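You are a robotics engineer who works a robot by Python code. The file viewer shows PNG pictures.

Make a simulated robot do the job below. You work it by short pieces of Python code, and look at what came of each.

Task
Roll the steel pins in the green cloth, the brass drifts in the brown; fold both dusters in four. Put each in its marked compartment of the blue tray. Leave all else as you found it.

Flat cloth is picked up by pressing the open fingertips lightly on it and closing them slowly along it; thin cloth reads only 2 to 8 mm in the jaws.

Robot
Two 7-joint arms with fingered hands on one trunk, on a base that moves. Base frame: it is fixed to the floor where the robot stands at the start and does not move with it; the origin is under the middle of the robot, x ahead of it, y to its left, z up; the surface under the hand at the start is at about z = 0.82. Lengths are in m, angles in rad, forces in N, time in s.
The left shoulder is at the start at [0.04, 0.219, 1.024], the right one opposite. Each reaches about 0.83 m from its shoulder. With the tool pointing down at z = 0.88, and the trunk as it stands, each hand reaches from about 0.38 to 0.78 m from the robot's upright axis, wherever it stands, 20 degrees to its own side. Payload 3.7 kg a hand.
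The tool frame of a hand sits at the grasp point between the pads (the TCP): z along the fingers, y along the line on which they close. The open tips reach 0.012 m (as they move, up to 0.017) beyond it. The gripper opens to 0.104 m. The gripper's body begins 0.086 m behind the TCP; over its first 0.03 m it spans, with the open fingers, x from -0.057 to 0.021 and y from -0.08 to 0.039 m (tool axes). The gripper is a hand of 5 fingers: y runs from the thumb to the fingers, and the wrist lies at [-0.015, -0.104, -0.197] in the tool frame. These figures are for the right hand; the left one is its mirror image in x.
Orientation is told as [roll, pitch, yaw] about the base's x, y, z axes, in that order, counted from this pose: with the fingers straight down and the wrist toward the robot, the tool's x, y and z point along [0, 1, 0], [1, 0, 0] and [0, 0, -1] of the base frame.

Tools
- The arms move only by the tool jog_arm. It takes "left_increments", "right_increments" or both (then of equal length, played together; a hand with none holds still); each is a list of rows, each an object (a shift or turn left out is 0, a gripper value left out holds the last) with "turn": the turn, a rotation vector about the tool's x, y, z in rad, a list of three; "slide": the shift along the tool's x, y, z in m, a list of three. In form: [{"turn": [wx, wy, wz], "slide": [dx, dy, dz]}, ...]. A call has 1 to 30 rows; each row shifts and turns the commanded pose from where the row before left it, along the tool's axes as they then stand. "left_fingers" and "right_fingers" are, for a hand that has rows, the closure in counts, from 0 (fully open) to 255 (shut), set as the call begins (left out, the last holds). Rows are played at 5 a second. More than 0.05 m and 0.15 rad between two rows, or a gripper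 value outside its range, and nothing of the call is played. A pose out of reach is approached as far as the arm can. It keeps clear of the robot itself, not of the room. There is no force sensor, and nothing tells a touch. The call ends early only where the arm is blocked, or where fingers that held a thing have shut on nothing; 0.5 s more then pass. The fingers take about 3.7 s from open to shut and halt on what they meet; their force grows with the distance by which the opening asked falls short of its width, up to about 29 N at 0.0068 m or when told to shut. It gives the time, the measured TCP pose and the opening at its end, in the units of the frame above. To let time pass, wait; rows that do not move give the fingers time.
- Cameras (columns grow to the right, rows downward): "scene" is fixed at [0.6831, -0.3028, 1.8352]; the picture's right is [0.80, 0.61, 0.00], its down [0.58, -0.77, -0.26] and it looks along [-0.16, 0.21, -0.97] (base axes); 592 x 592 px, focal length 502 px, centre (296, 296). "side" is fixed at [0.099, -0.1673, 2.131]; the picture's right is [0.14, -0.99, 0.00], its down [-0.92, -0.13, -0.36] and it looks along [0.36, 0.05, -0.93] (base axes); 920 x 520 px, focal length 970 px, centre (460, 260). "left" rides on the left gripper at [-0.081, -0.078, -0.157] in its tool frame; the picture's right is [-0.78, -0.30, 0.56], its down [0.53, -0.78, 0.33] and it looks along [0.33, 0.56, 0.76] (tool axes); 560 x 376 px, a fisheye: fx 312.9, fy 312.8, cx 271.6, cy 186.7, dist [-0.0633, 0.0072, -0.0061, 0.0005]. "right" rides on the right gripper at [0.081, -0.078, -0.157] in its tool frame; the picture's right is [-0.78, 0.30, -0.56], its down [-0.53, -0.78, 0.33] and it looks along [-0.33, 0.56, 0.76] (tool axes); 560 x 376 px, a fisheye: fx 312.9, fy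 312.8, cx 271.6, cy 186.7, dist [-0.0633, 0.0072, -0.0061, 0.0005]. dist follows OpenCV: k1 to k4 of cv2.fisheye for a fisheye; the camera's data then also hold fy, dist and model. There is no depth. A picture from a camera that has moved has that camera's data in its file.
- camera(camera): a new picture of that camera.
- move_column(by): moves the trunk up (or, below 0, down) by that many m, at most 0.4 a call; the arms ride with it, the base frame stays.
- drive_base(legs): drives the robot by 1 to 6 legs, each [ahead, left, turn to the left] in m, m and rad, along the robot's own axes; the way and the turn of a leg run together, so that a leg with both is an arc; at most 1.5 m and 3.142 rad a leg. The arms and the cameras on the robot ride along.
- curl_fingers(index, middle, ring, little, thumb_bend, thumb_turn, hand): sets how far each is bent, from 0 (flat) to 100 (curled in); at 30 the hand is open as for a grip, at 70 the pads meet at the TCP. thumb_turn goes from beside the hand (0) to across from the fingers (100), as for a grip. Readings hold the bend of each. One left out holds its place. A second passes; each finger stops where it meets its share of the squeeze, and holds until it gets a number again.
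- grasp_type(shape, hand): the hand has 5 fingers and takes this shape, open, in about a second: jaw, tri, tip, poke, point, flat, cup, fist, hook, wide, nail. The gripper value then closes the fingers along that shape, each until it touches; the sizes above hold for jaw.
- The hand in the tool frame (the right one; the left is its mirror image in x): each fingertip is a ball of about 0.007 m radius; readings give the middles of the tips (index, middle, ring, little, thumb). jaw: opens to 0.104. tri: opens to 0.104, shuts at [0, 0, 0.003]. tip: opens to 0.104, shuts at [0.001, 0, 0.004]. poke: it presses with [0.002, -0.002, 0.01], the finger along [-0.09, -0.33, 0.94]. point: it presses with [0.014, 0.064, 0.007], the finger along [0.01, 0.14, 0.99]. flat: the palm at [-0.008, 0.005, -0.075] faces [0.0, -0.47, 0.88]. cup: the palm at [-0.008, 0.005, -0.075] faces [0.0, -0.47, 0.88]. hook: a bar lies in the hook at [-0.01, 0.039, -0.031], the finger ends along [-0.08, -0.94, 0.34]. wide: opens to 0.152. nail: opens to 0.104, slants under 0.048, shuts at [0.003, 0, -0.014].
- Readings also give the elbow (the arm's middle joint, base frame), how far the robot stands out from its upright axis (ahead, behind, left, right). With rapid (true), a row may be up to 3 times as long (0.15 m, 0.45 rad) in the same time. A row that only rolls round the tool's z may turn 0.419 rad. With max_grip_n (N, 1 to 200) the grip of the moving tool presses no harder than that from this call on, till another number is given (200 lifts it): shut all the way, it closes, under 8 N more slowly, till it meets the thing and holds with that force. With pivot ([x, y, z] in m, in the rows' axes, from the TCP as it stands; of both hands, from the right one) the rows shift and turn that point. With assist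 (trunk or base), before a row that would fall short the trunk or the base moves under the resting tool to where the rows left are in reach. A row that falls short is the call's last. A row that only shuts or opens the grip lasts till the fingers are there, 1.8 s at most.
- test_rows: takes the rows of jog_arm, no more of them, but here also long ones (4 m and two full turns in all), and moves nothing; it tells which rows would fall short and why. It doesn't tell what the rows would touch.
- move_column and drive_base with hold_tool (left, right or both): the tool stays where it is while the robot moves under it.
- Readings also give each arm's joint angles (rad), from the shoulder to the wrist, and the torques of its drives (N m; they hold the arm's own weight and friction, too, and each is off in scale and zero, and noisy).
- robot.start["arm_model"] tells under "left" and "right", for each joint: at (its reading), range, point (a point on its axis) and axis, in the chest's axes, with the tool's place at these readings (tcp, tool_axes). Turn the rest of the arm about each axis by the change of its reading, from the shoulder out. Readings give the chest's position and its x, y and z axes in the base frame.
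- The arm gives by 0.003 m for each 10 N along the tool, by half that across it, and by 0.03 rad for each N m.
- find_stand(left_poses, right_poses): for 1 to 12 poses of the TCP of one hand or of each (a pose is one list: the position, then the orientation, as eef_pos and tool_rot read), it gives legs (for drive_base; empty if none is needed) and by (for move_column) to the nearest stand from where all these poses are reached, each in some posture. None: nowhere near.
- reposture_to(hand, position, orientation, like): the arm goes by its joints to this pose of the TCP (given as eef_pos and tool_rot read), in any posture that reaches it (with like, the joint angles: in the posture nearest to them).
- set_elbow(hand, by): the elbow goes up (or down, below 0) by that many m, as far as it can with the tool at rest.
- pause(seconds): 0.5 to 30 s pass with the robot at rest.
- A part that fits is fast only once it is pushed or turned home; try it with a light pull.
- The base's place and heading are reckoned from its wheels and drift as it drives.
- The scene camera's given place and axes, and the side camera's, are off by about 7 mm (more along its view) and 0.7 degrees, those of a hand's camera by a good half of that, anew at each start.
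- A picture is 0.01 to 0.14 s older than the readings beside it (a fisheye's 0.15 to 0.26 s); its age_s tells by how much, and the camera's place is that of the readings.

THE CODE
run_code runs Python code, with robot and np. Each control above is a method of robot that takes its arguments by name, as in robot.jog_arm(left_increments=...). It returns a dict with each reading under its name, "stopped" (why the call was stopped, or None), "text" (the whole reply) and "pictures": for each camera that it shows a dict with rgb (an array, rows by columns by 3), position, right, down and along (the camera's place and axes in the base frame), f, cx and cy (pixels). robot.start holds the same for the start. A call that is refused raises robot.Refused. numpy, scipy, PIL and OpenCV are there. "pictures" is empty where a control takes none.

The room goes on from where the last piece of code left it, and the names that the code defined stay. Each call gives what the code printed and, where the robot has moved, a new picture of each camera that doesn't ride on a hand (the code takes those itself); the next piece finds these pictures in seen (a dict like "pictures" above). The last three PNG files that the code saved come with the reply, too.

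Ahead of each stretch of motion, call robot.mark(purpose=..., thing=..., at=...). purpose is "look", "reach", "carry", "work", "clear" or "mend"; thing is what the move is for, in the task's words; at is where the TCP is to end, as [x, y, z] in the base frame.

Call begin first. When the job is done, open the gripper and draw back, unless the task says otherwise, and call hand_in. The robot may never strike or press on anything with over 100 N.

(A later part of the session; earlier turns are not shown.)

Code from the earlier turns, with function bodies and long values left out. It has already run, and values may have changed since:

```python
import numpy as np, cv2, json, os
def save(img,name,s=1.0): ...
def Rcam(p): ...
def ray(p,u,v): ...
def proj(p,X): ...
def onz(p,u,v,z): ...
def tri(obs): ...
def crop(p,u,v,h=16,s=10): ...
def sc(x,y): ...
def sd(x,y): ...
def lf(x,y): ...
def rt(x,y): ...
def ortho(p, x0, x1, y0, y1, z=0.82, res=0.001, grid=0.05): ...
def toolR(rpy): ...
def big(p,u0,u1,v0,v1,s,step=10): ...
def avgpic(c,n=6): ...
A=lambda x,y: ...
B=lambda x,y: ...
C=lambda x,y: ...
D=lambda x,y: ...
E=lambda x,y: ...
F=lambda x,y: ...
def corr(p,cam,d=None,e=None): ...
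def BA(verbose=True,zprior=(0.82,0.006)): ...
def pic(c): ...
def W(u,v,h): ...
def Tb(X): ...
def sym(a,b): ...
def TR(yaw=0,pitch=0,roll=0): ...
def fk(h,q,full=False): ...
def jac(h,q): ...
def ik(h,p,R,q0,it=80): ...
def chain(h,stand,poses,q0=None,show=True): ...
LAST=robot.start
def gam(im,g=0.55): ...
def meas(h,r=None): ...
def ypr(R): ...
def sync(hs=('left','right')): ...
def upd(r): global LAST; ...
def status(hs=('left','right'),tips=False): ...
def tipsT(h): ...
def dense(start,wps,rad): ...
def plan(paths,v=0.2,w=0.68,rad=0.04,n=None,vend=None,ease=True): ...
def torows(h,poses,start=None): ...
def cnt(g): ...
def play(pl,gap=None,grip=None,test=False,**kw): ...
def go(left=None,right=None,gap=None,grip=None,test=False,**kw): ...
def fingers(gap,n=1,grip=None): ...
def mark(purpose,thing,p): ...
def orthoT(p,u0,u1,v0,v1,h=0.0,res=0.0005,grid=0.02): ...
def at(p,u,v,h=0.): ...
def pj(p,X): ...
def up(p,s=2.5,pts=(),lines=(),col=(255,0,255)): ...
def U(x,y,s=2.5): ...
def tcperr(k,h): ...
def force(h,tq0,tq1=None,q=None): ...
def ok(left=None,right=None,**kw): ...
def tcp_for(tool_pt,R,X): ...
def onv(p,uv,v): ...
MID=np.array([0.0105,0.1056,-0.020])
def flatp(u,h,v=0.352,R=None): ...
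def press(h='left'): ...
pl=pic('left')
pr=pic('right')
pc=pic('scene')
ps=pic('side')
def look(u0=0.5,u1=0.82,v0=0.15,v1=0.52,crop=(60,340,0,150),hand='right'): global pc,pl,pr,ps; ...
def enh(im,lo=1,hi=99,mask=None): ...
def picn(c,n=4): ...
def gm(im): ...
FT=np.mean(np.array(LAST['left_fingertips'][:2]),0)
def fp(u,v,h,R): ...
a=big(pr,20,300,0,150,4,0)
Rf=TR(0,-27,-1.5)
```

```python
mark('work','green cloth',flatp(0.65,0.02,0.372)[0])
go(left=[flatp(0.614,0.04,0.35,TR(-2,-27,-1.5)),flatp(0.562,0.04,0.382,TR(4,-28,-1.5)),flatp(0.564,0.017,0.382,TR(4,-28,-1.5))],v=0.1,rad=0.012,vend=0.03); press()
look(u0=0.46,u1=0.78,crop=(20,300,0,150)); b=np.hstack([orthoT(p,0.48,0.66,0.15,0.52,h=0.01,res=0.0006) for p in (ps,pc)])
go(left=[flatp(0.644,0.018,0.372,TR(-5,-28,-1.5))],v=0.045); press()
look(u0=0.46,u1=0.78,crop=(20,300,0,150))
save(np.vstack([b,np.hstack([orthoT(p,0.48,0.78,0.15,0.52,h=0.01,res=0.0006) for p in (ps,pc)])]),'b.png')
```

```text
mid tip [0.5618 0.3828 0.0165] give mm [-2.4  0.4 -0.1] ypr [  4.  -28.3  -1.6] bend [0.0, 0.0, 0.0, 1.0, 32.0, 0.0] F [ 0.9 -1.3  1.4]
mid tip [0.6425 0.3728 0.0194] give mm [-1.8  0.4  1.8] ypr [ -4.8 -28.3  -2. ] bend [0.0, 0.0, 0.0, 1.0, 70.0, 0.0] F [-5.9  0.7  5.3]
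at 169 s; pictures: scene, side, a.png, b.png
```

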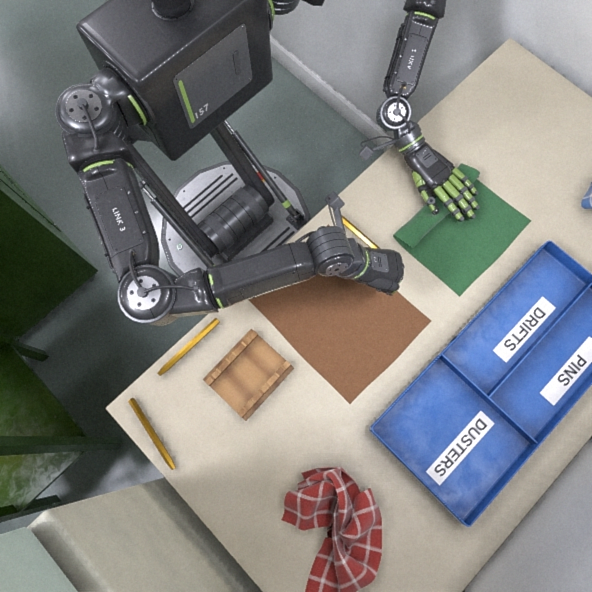

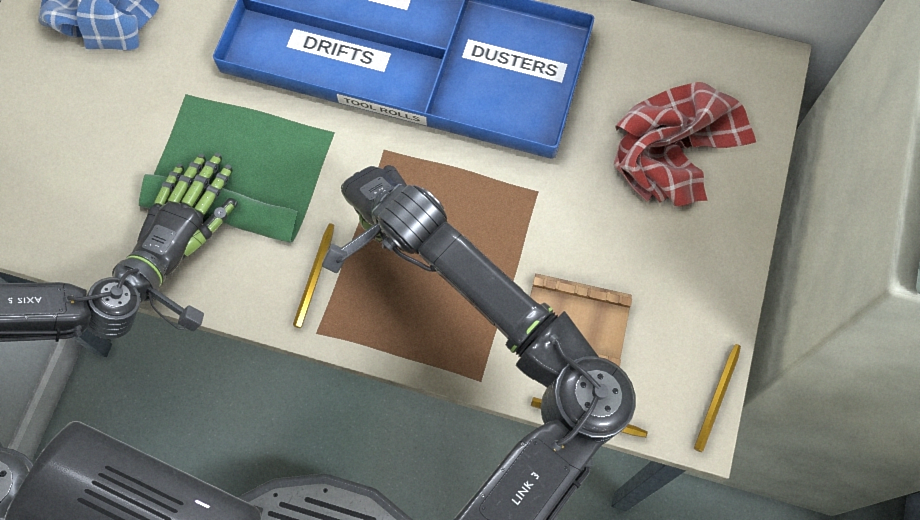

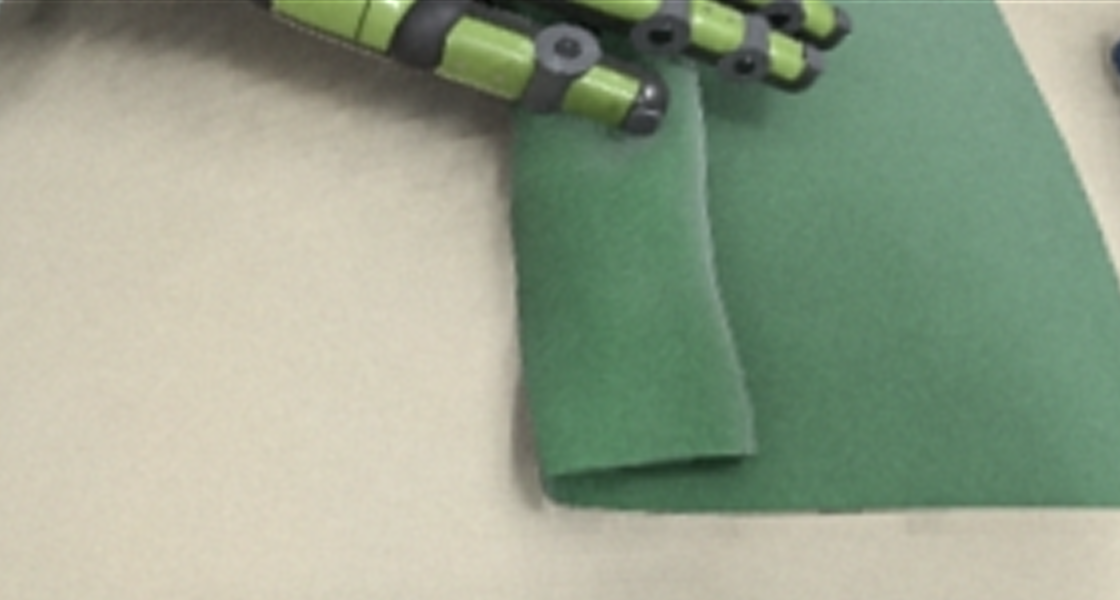

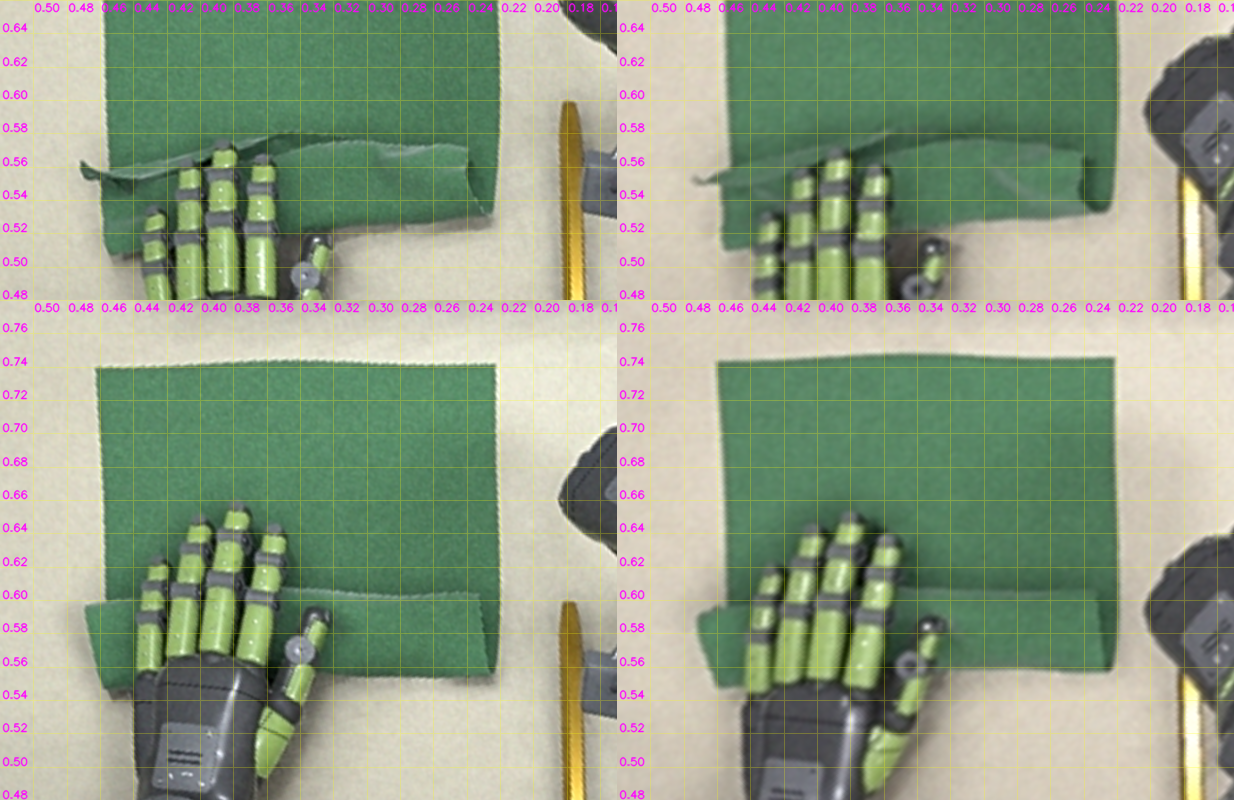

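```python
mark('work','green cloth',flatp(0.714,0.02,0.366)[0])
go(left=[flatp(0.714,0.0195,0.366,TR(-7,-28.5,-1.5))],v=0.05); press()
look(u0=0.5,u1=0.82,crop=(60,340,0,150))
```

```text
mid tip [0.7124 0.3651 0.022 ] give mm [-1.9 -1.2  3. ] ypr [ -6.8 -28.9  -1.9] bend [0.0, 0.0, 0.0, 1.0, 32.0, 1.0] F [-8.5 -0.4  2.2]
at 171 s; pictures: scene, side, a.png, b.png
```

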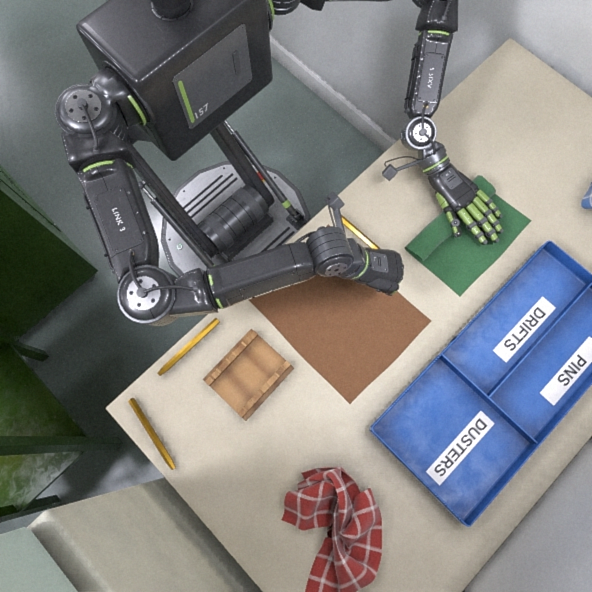

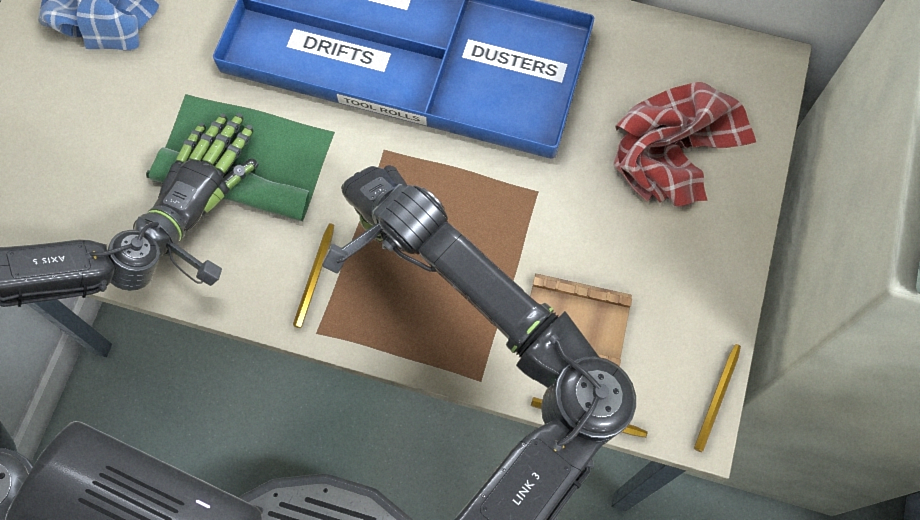

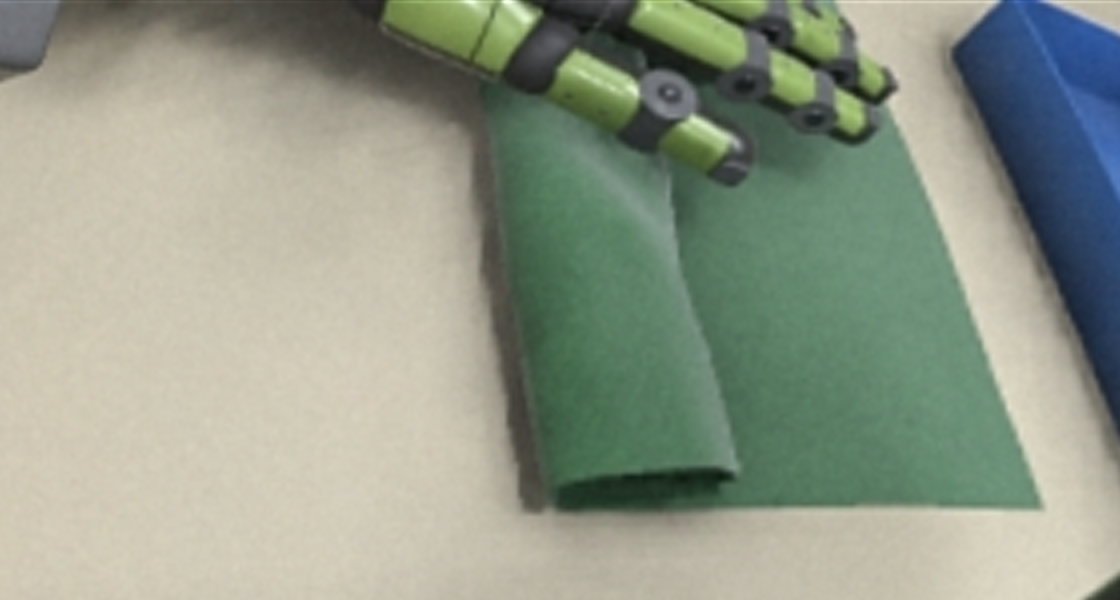

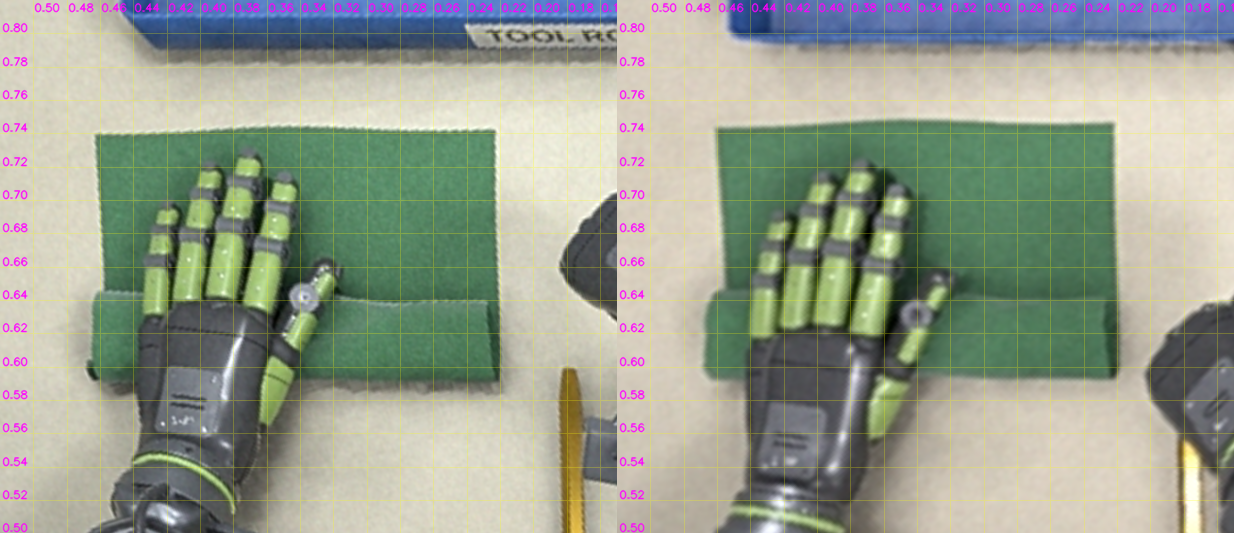

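```python
mark('work','green cloth',flatp(0.77,0.021,0.365)[0])
go(left=[flatp(0.77,0.0215,0.365,TR(-7,-28.5,-1.5))],v=0.05); press()
mark('reach','green cloth',flatp(0.70,0.05,0.35,TR(0,-10))[0])
go(left=[flatp(0.766,0.05,0.363,TR(-6,-26,-1)),flatp(0.70,0.055,0.348,TR(0,-8))],v=0.12,rad=0.015); press()
look(u0=0.5,u1=0.82,crop=(60,340,0,150)); save(up(pl,2),'c.png')
```

```text
mid tip [0.7685 0.3663 0.0227] give mm [-1.8  0.9  1.6] ypr [ -6.7 -28.7  -1.9] bend [0.0, 0.0, 0.0, 1.0, 70.0, 0.0] F [-13.1   1.7   0.9]
mid tip [0.6979 0.3482 0.0529] give mm [-2.2 -0.2 -1.6] ypr [ 0.  -8.  -0.2] bend [0.0, 0.0, 0.0, 1.0, 32.0, 0.0] F [-13.9   4.9  -3.1]
at 175 s; pictures: scene, side, a.png, b.png, c.png
```

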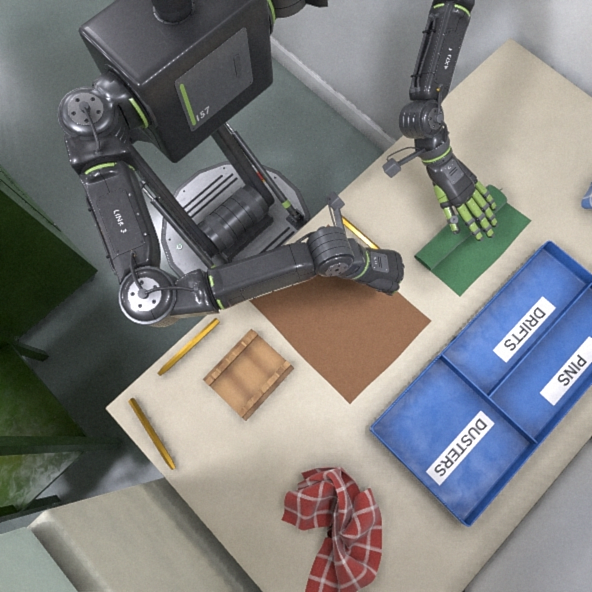

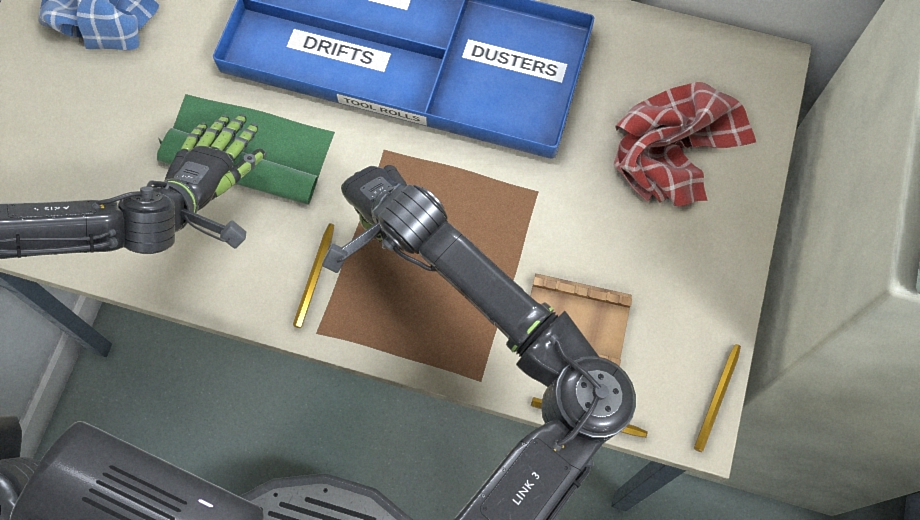

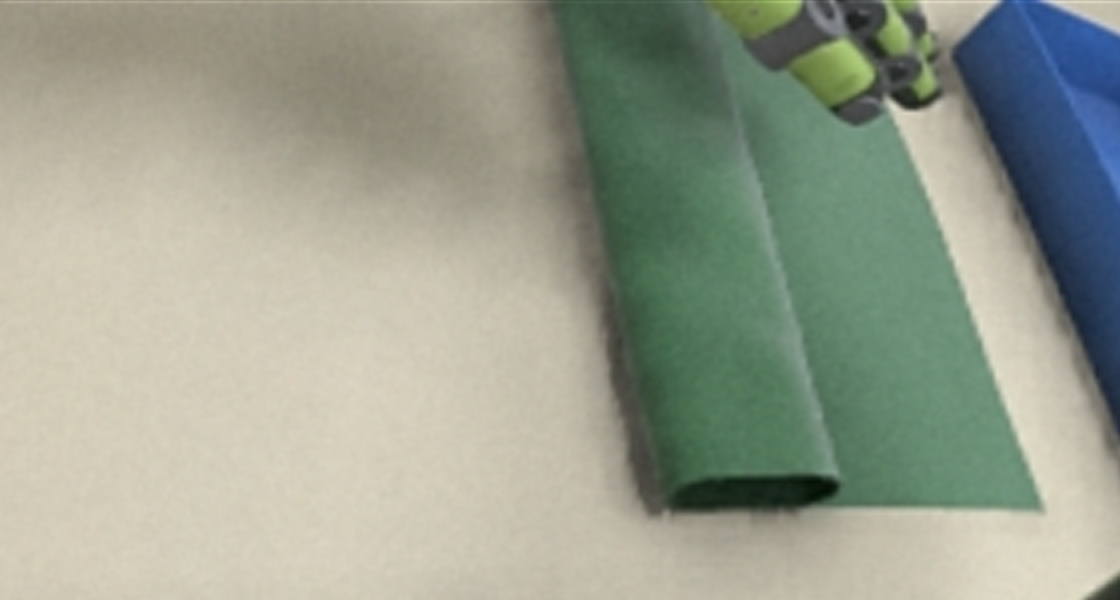

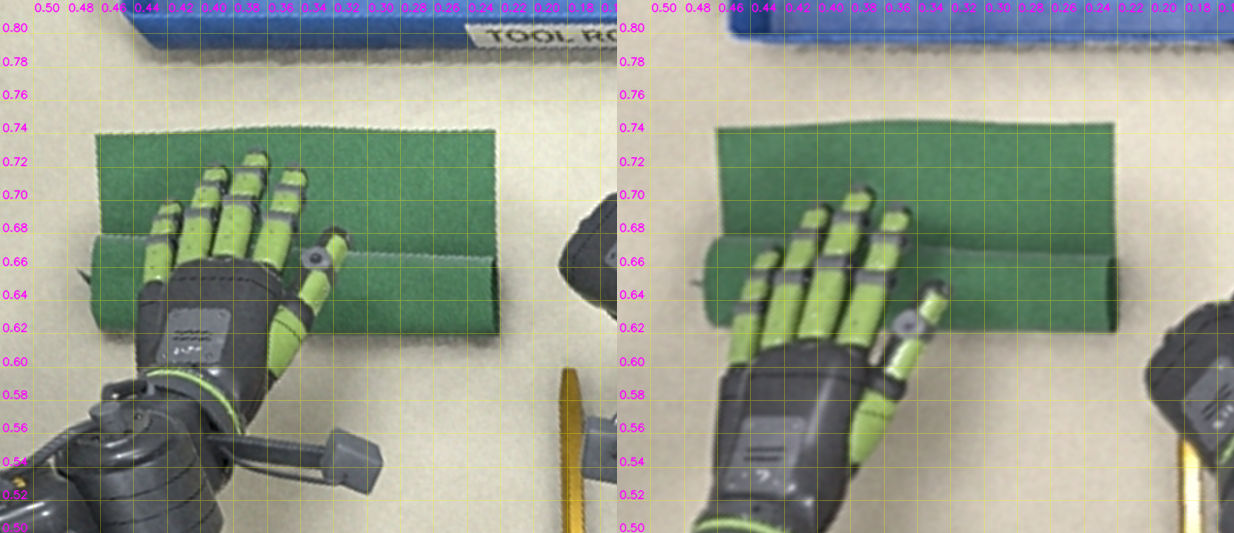

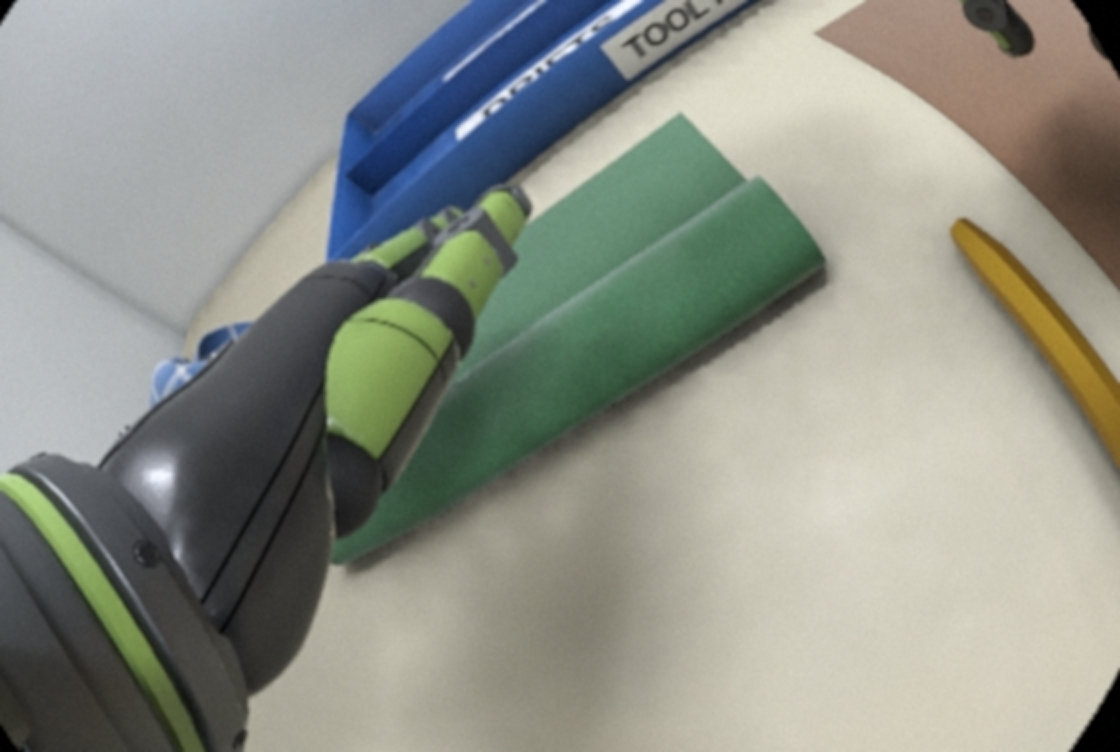

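```python
R4=TR(0,3)
mark('work','green cloth',flatp(0.59,0.008,0.345,R4)[0])
go(left=[flatp(0.686,0.03,0.345,R4),flatp(0.686,0.008,0.345,R4)],v=0.07,rad=0.008,vend=0.02); tq0=LAST['left_joint torques']; press()
go(left=[flatp(0.59,0.0075,0.345,R4)],v=0.07); press()
look(u0=0.46,u1=0.78,crop=(20,300,0,150))
```

```text
mid tip [0.6839 0.3459 0.0077] give mm [-1.6  0.1 -0.4] ypr [-0.   2.6 -0. ] bend [0.0, 0.0, 0.0, 1.0, 32.0, 0.0] F [-0. -0. -0.]
mid tip [0.5906 0.3454 0.0089] give mm [-1.  -0.3  1.1] ypr [0.  2.2 0. ] bend [0.0, 0.0, 1.0, 1.0, 32.0, 0.0] F [ 1.1  3.7 11.9]
at 178 s; pictures: scene, side, a.png, b.png
```

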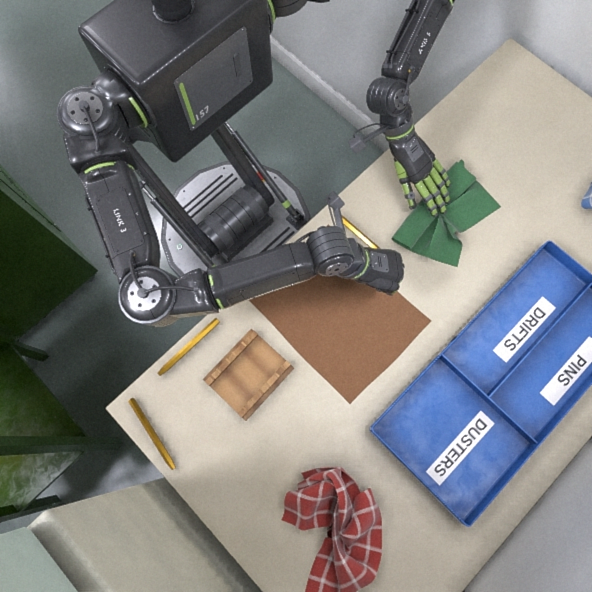

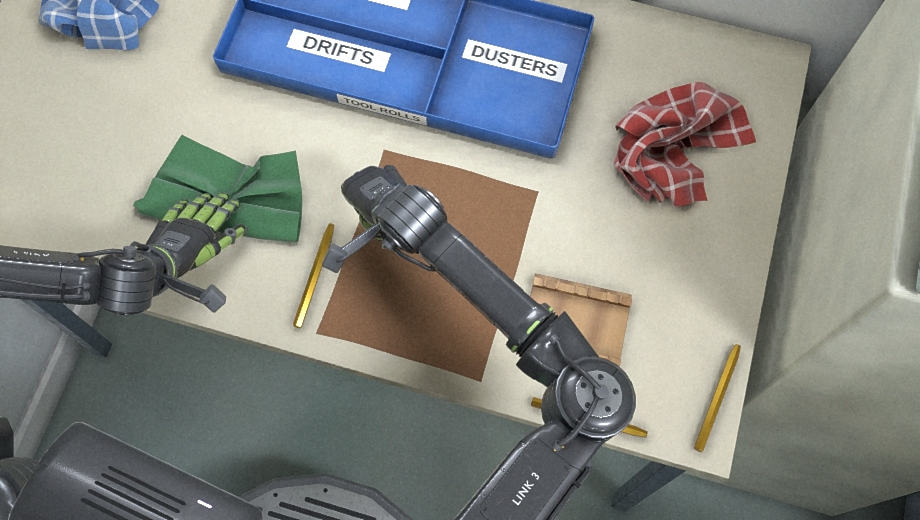

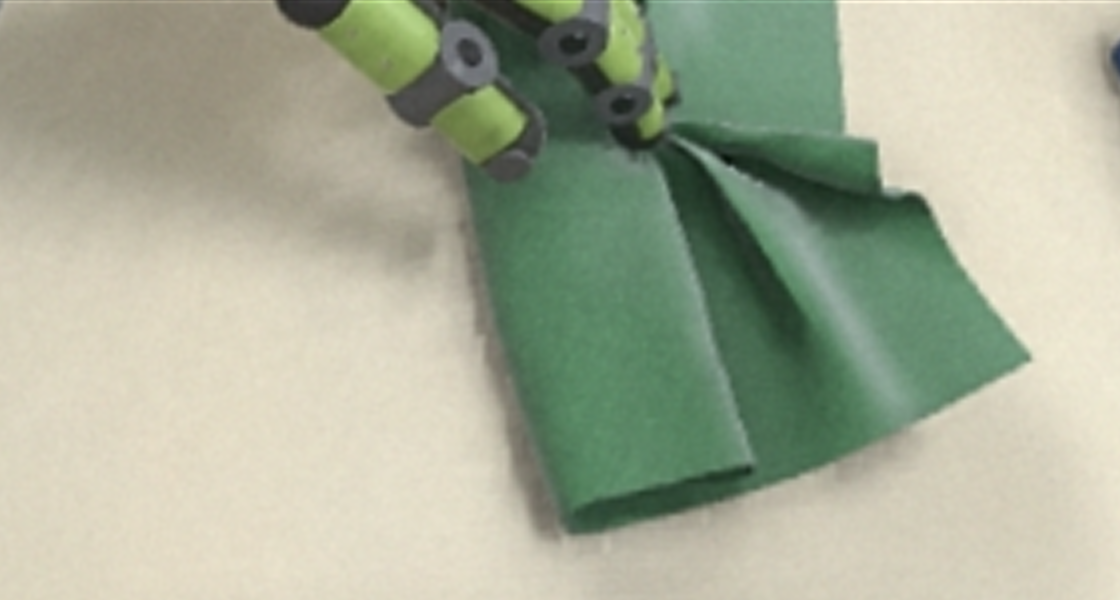

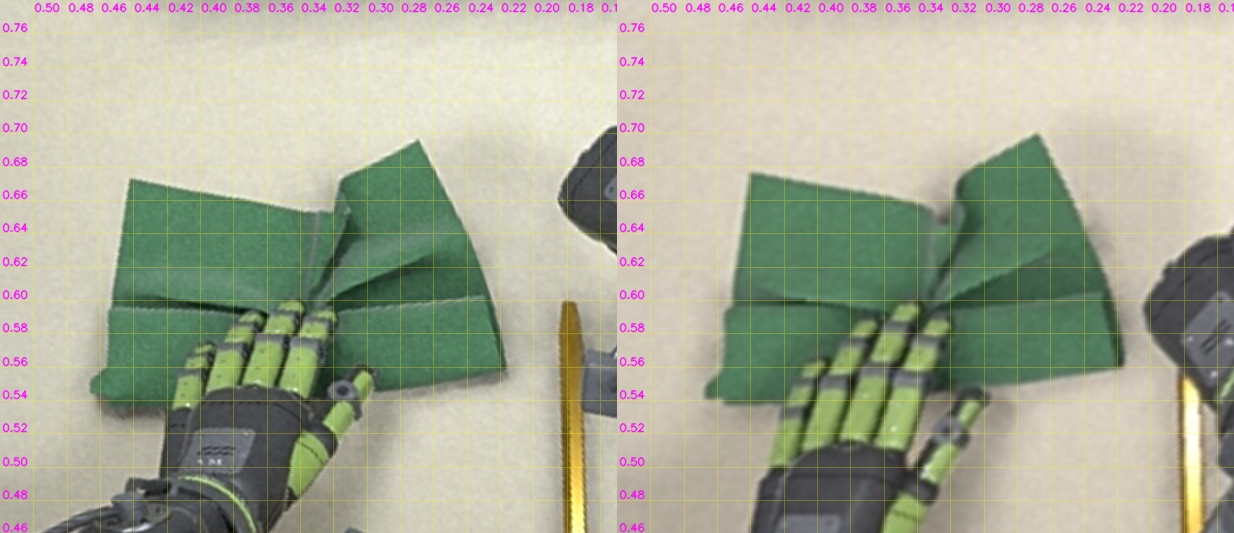

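```python
mark('mend','green cloth',flatp(0.618,0.008,0.345,R4)[0])
go(left=[flatp(0.618,0.0078,0.345,R4)],v=0.04); press()
look(u0=0.46,u1=0.78,crop=(20,300,0,150))
```

```text
mid tip [0.6169 0.3455 0.0062] give mm [-1.5 -0.1 -0. ] ypr [ 0.   2.4 -0. ] bend [0.0, 0.0, 0.0, 1.0, 32.0, 0.0] F [1.1 2.9 6.3]
at 180 s; pictures: scene, side, a.png, b.png
```

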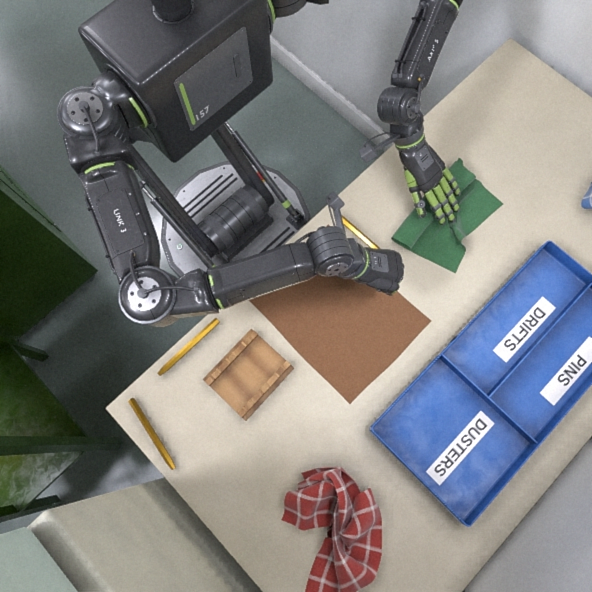

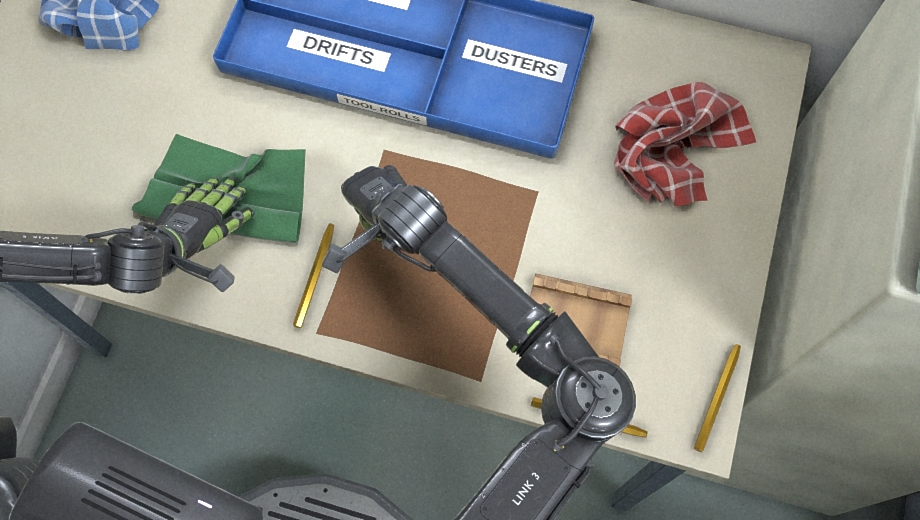

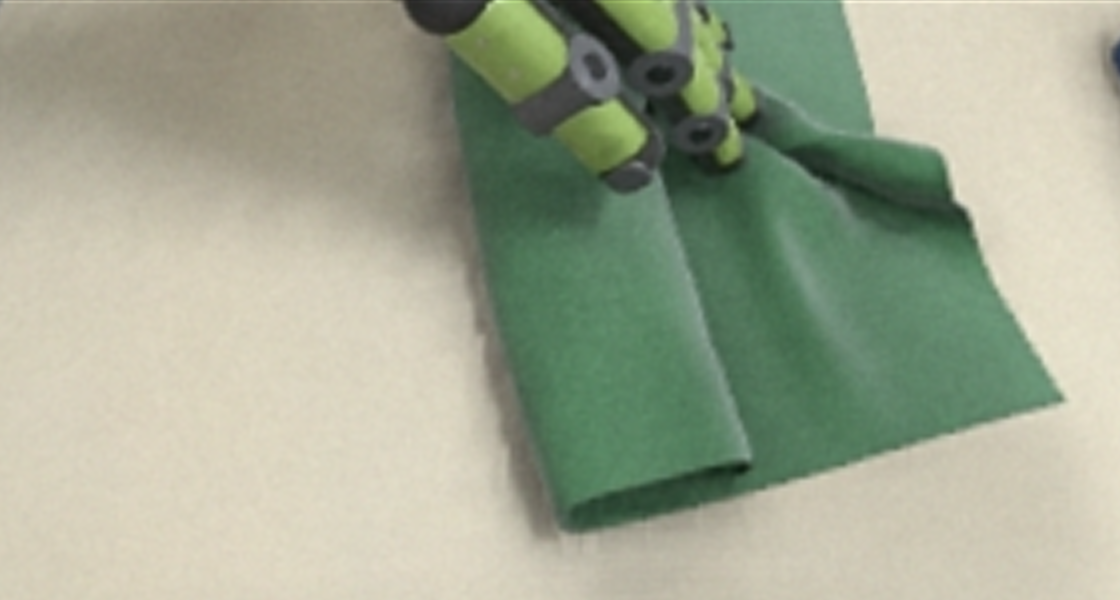

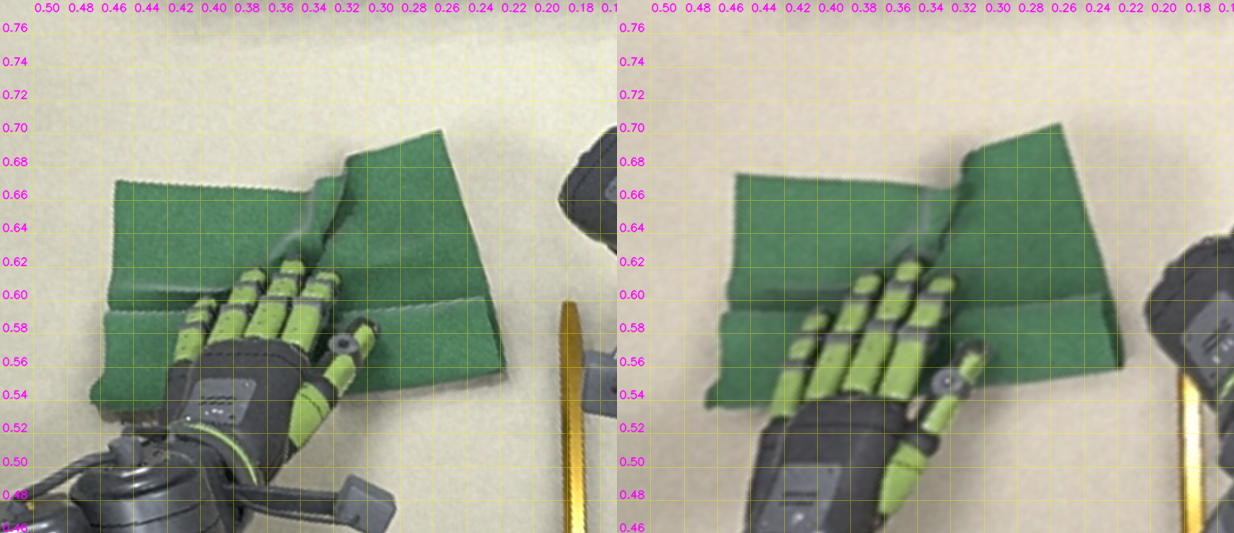

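```python
R5=TR(0,3)
mark('mend','green cloth',flatp(0.675,0.008,0.245,R5)[0])
go(left=[flatp(0.618,0.04,0.345,R5),flatp(0.68,0.04,0.272,R5),flatp(0.68,0.0075,0.272,R5)],v=0.12,rad=0.015,vend=0.025); press()
go(left=[flatp(0.675,0.0072,0.243,R5)],v=0.04); press()
go(left=[flatp(0.675,0.04,0.243,R5),flatp(0.655,0.04,0.43,R5)],v=0.15,rad=0.015)
look(u0=0.46,u1=0.78,crop=(20,300,0,150))
```

```text
mid tip [0.6799 0.2721 0.0068] give mm [-1.8 -0.4 -0.7] ypr [-0.   2.6 -0. ] bend [0.0, 0.0, 0.0, 1.0, 32.0, 0.0] F [ 2.1 -2.3 -3.3]
mid tip [0.6743 0.2434 0.0068] give mm [-1.3 -0.1 -0.2] ypr [0.1 2.4 0. ] bend [0.0, 0.0, 0.0, 1.0, 32.0, 0.0] F [ 3.6 -2.7 -1.9]
at 186 s; pictures: scene, side, a.png, b.png
```

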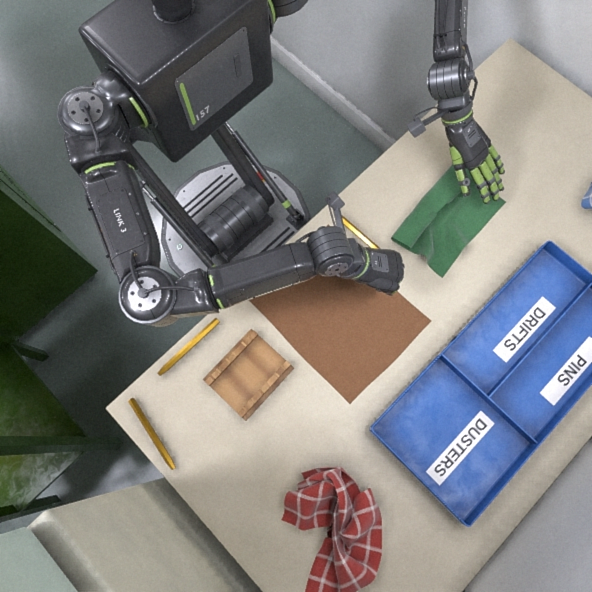

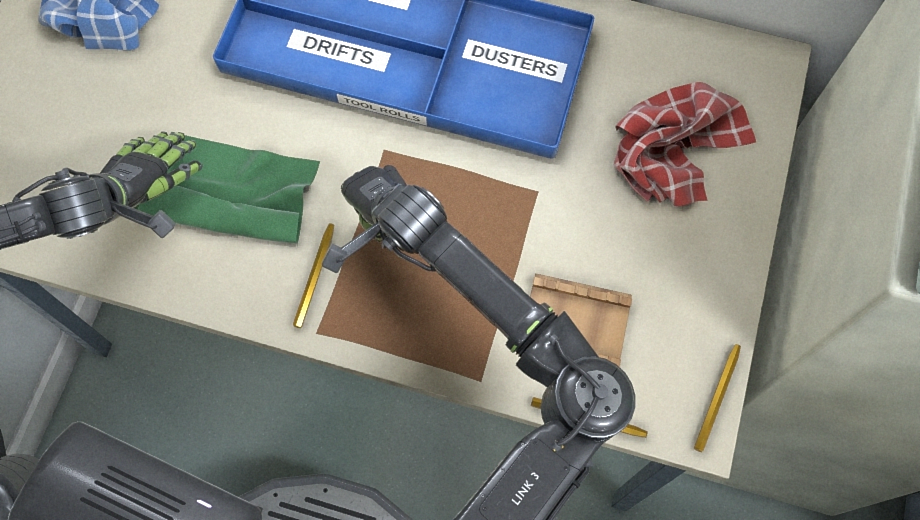

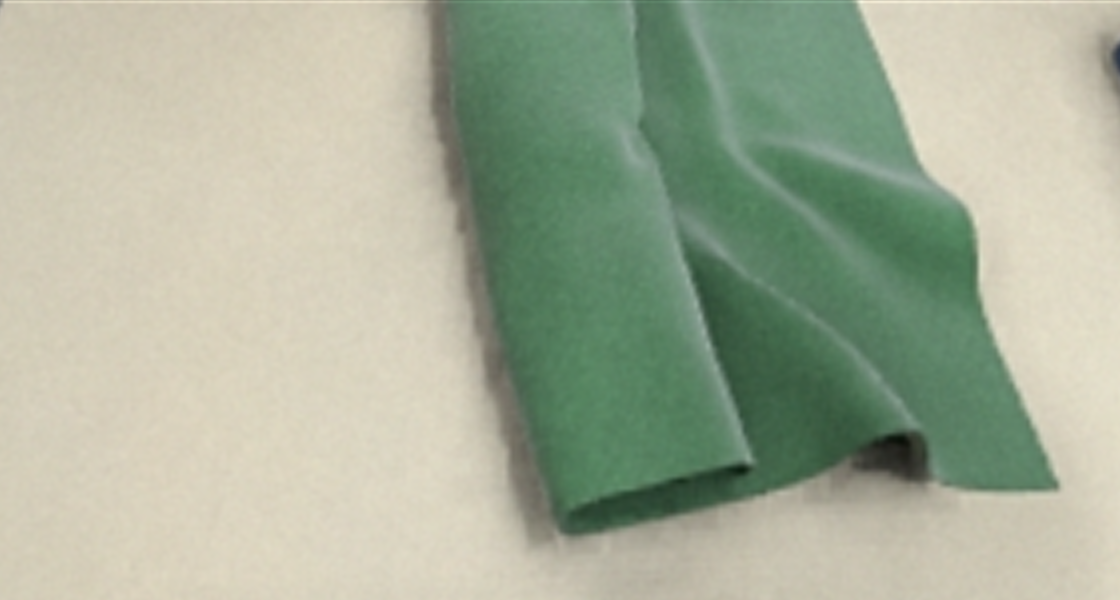

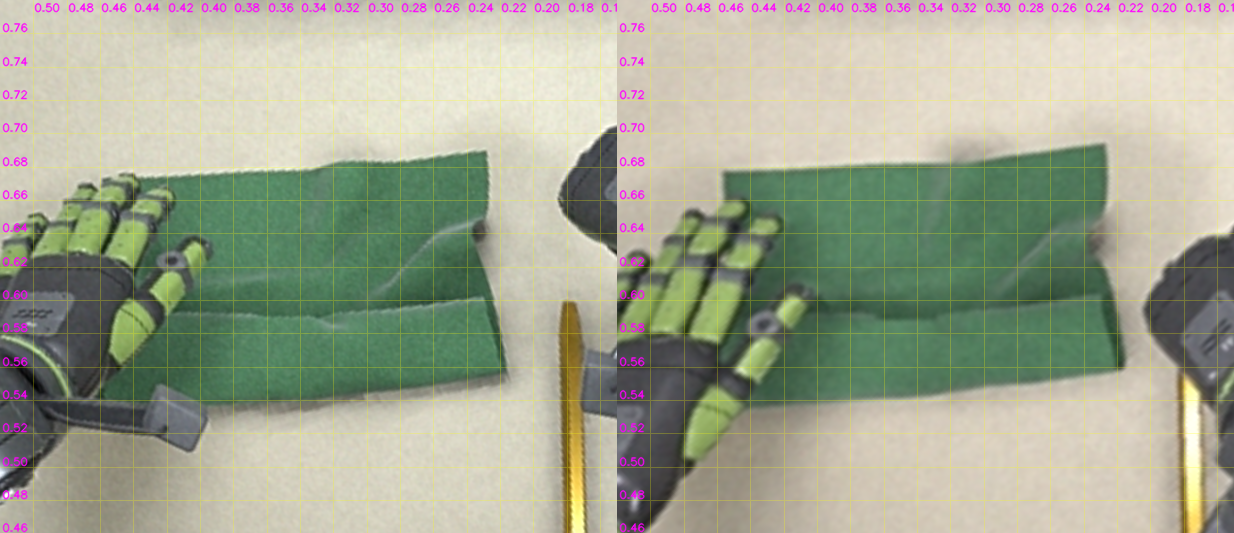

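```python
import inspect
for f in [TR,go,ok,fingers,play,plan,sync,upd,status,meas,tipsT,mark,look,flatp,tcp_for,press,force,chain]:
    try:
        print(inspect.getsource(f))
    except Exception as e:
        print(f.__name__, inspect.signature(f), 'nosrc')
print(MID)
status(['left','right'],tips=True)
```

```text
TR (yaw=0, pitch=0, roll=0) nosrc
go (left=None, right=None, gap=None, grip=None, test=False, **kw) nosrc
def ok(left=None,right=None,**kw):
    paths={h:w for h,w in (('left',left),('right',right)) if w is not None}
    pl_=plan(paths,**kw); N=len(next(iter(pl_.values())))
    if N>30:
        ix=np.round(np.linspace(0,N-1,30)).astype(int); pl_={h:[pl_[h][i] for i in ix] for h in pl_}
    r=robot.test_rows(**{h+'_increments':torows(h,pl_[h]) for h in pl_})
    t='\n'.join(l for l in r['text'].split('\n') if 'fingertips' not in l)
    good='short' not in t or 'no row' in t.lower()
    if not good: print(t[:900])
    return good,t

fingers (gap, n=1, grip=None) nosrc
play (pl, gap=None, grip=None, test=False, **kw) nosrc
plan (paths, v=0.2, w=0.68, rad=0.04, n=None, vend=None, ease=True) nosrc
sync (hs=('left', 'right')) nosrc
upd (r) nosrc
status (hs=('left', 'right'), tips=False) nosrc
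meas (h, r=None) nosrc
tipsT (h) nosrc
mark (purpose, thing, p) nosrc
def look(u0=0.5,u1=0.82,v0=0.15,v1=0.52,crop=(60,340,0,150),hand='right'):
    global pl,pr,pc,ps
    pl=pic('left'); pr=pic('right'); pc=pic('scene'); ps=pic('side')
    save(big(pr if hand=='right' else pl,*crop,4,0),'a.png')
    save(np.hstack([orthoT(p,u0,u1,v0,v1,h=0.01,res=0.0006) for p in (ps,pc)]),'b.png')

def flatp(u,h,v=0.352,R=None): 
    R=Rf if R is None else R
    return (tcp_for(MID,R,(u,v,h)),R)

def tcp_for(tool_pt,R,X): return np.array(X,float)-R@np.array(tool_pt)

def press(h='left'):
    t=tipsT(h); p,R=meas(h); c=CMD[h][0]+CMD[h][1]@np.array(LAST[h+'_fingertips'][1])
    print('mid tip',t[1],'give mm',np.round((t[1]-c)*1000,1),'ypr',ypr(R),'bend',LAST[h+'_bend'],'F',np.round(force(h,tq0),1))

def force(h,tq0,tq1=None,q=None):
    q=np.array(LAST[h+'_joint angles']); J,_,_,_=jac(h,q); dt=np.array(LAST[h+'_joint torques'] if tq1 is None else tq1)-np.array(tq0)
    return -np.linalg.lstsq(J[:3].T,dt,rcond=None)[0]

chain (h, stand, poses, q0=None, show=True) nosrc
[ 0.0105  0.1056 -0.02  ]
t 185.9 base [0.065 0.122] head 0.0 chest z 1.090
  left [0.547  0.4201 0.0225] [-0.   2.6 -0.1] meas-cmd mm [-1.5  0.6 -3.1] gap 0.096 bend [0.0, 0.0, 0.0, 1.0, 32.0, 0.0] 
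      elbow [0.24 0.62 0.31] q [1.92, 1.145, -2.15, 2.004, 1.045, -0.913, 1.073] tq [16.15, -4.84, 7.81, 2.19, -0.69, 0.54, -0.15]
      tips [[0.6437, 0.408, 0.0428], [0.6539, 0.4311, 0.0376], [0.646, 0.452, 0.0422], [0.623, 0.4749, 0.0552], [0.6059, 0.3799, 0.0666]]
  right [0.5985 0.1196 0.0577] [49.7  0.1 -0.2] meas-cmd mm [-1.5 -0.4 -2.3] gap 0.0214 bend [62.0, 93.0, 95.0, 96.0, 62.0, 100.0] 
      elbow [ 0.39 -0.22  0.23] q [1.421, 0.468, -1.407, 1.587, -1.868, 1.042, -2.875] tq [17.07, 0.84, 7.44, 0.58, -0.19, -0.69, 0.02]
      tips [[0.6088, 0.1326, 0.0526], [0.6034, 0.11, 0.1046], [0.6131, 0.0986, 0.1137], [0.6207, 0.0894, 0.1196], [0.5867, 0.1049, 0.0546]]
at 186 s; pictures: none, as the robot has not moved
```

```python
look(0.45,0.85,0.12,0.55,crop=(0,560,0,376))
save(np.hstack([up(pc,1),np.zeros((592,8,3),np.uint8)]),'c.png') if False else save(pl['rgb'],'c.png',2)
```

```text
at 186 s; pictures: b.png, c.png
```

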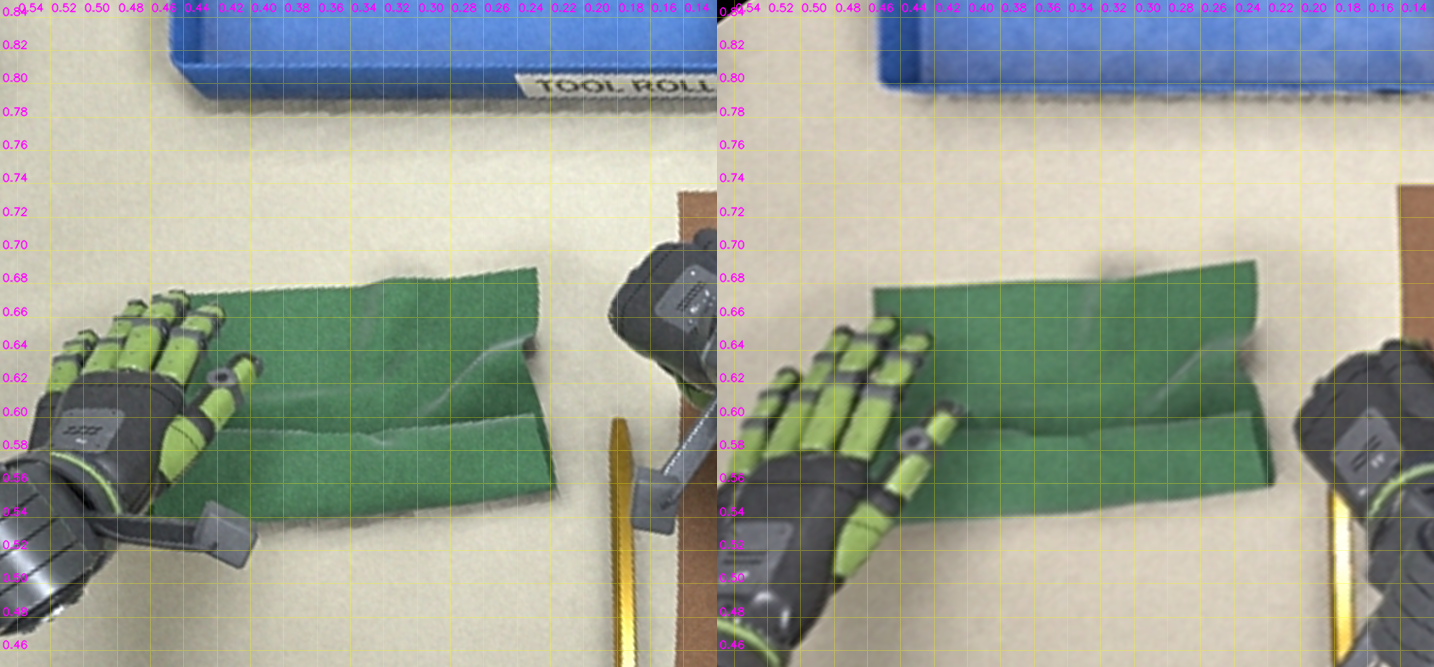

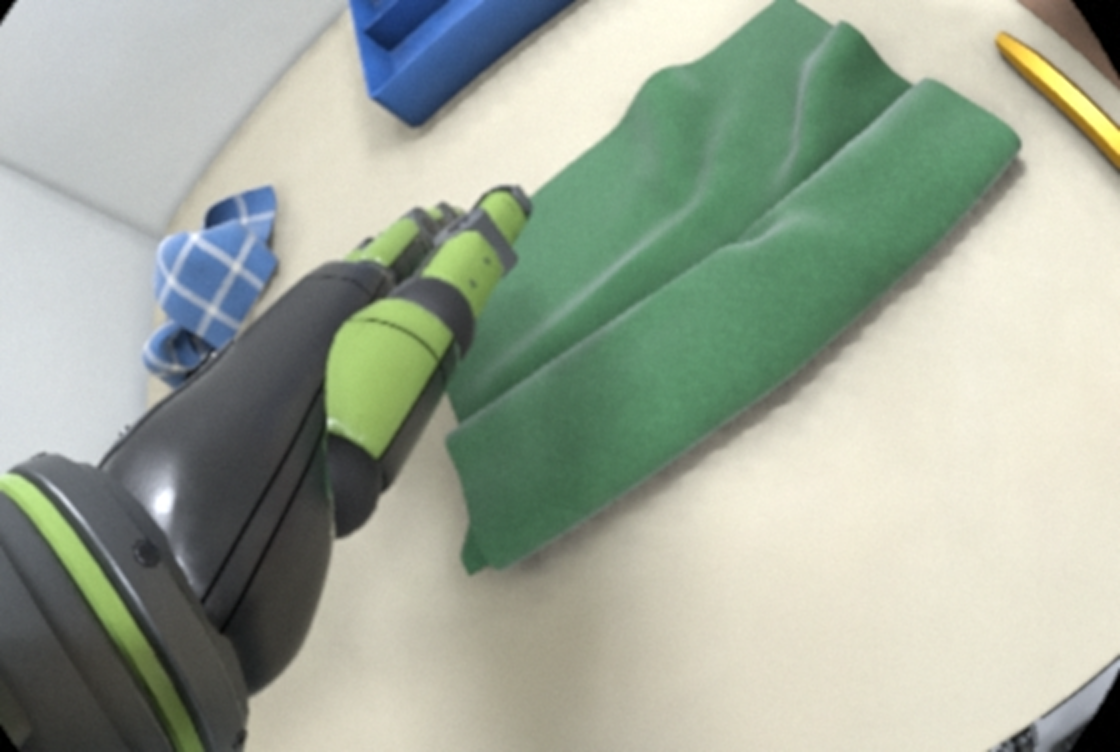

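```python
R0=TR(3,-28,-1.5)
pA=flatp(0.602,0.045,0.372,R0); pB=flatp(0.602,0.0225,0.372,R0)
print(ok(left=[pA,pB])[0])
mark('reach','green cloth',pB[0])
go(left=[pA,flatp(0.602,0.032,0.372,R0)],v=0.15,rad=0.015)
tq0=np.array(LAST['left_joint torques'])
go(left=[pB],v=0.04)
press('left'); status(['left'],tips=True)
look(0.45,0.85,0.12,0.55,crop=(60,340,0,150))
```

```text
True
mid tip [0.6019 0.3726 0.0207] give mm [-0.6  0.1 -2. ] ypr [-0.1  0.1 -0.1] bend [0.0, 0.0, 0.0, 1.0, 32.0, 0.0] F [ 0.5 -2.5 -0.9]
t 189.0 base [0.065 0.122] head 0.0 chest z 1.087
  left [ 0.5179  0.3567 -0.0463] [-0.1  0.1 -0.1] meas-cmd mm [-0.8  0.1 -1.8] gap 0.096 bend [0.0, 0.0, 0.0, 1.0, 32.0, 0.0] 
      elbow [0.26 0.61 0.23] q [1.396, 1.065, -2.166, 2.258, -0.271, -1.232, 1.993] tq [13.95, 1.12, 5.61, 4.45, -1.12, -0.3, -0.2]
      tips [[0.5913, 0.3491, 0.0205], [0.6019, 0.3726, 0.0207], [0.5919, 0.3932, 0.0202], [0.5646, 0.4149, 0.0192], [0.5479, 0.3193, 0.0225]]
at 189 s; pictures: scene, side, a.png, b.png
```

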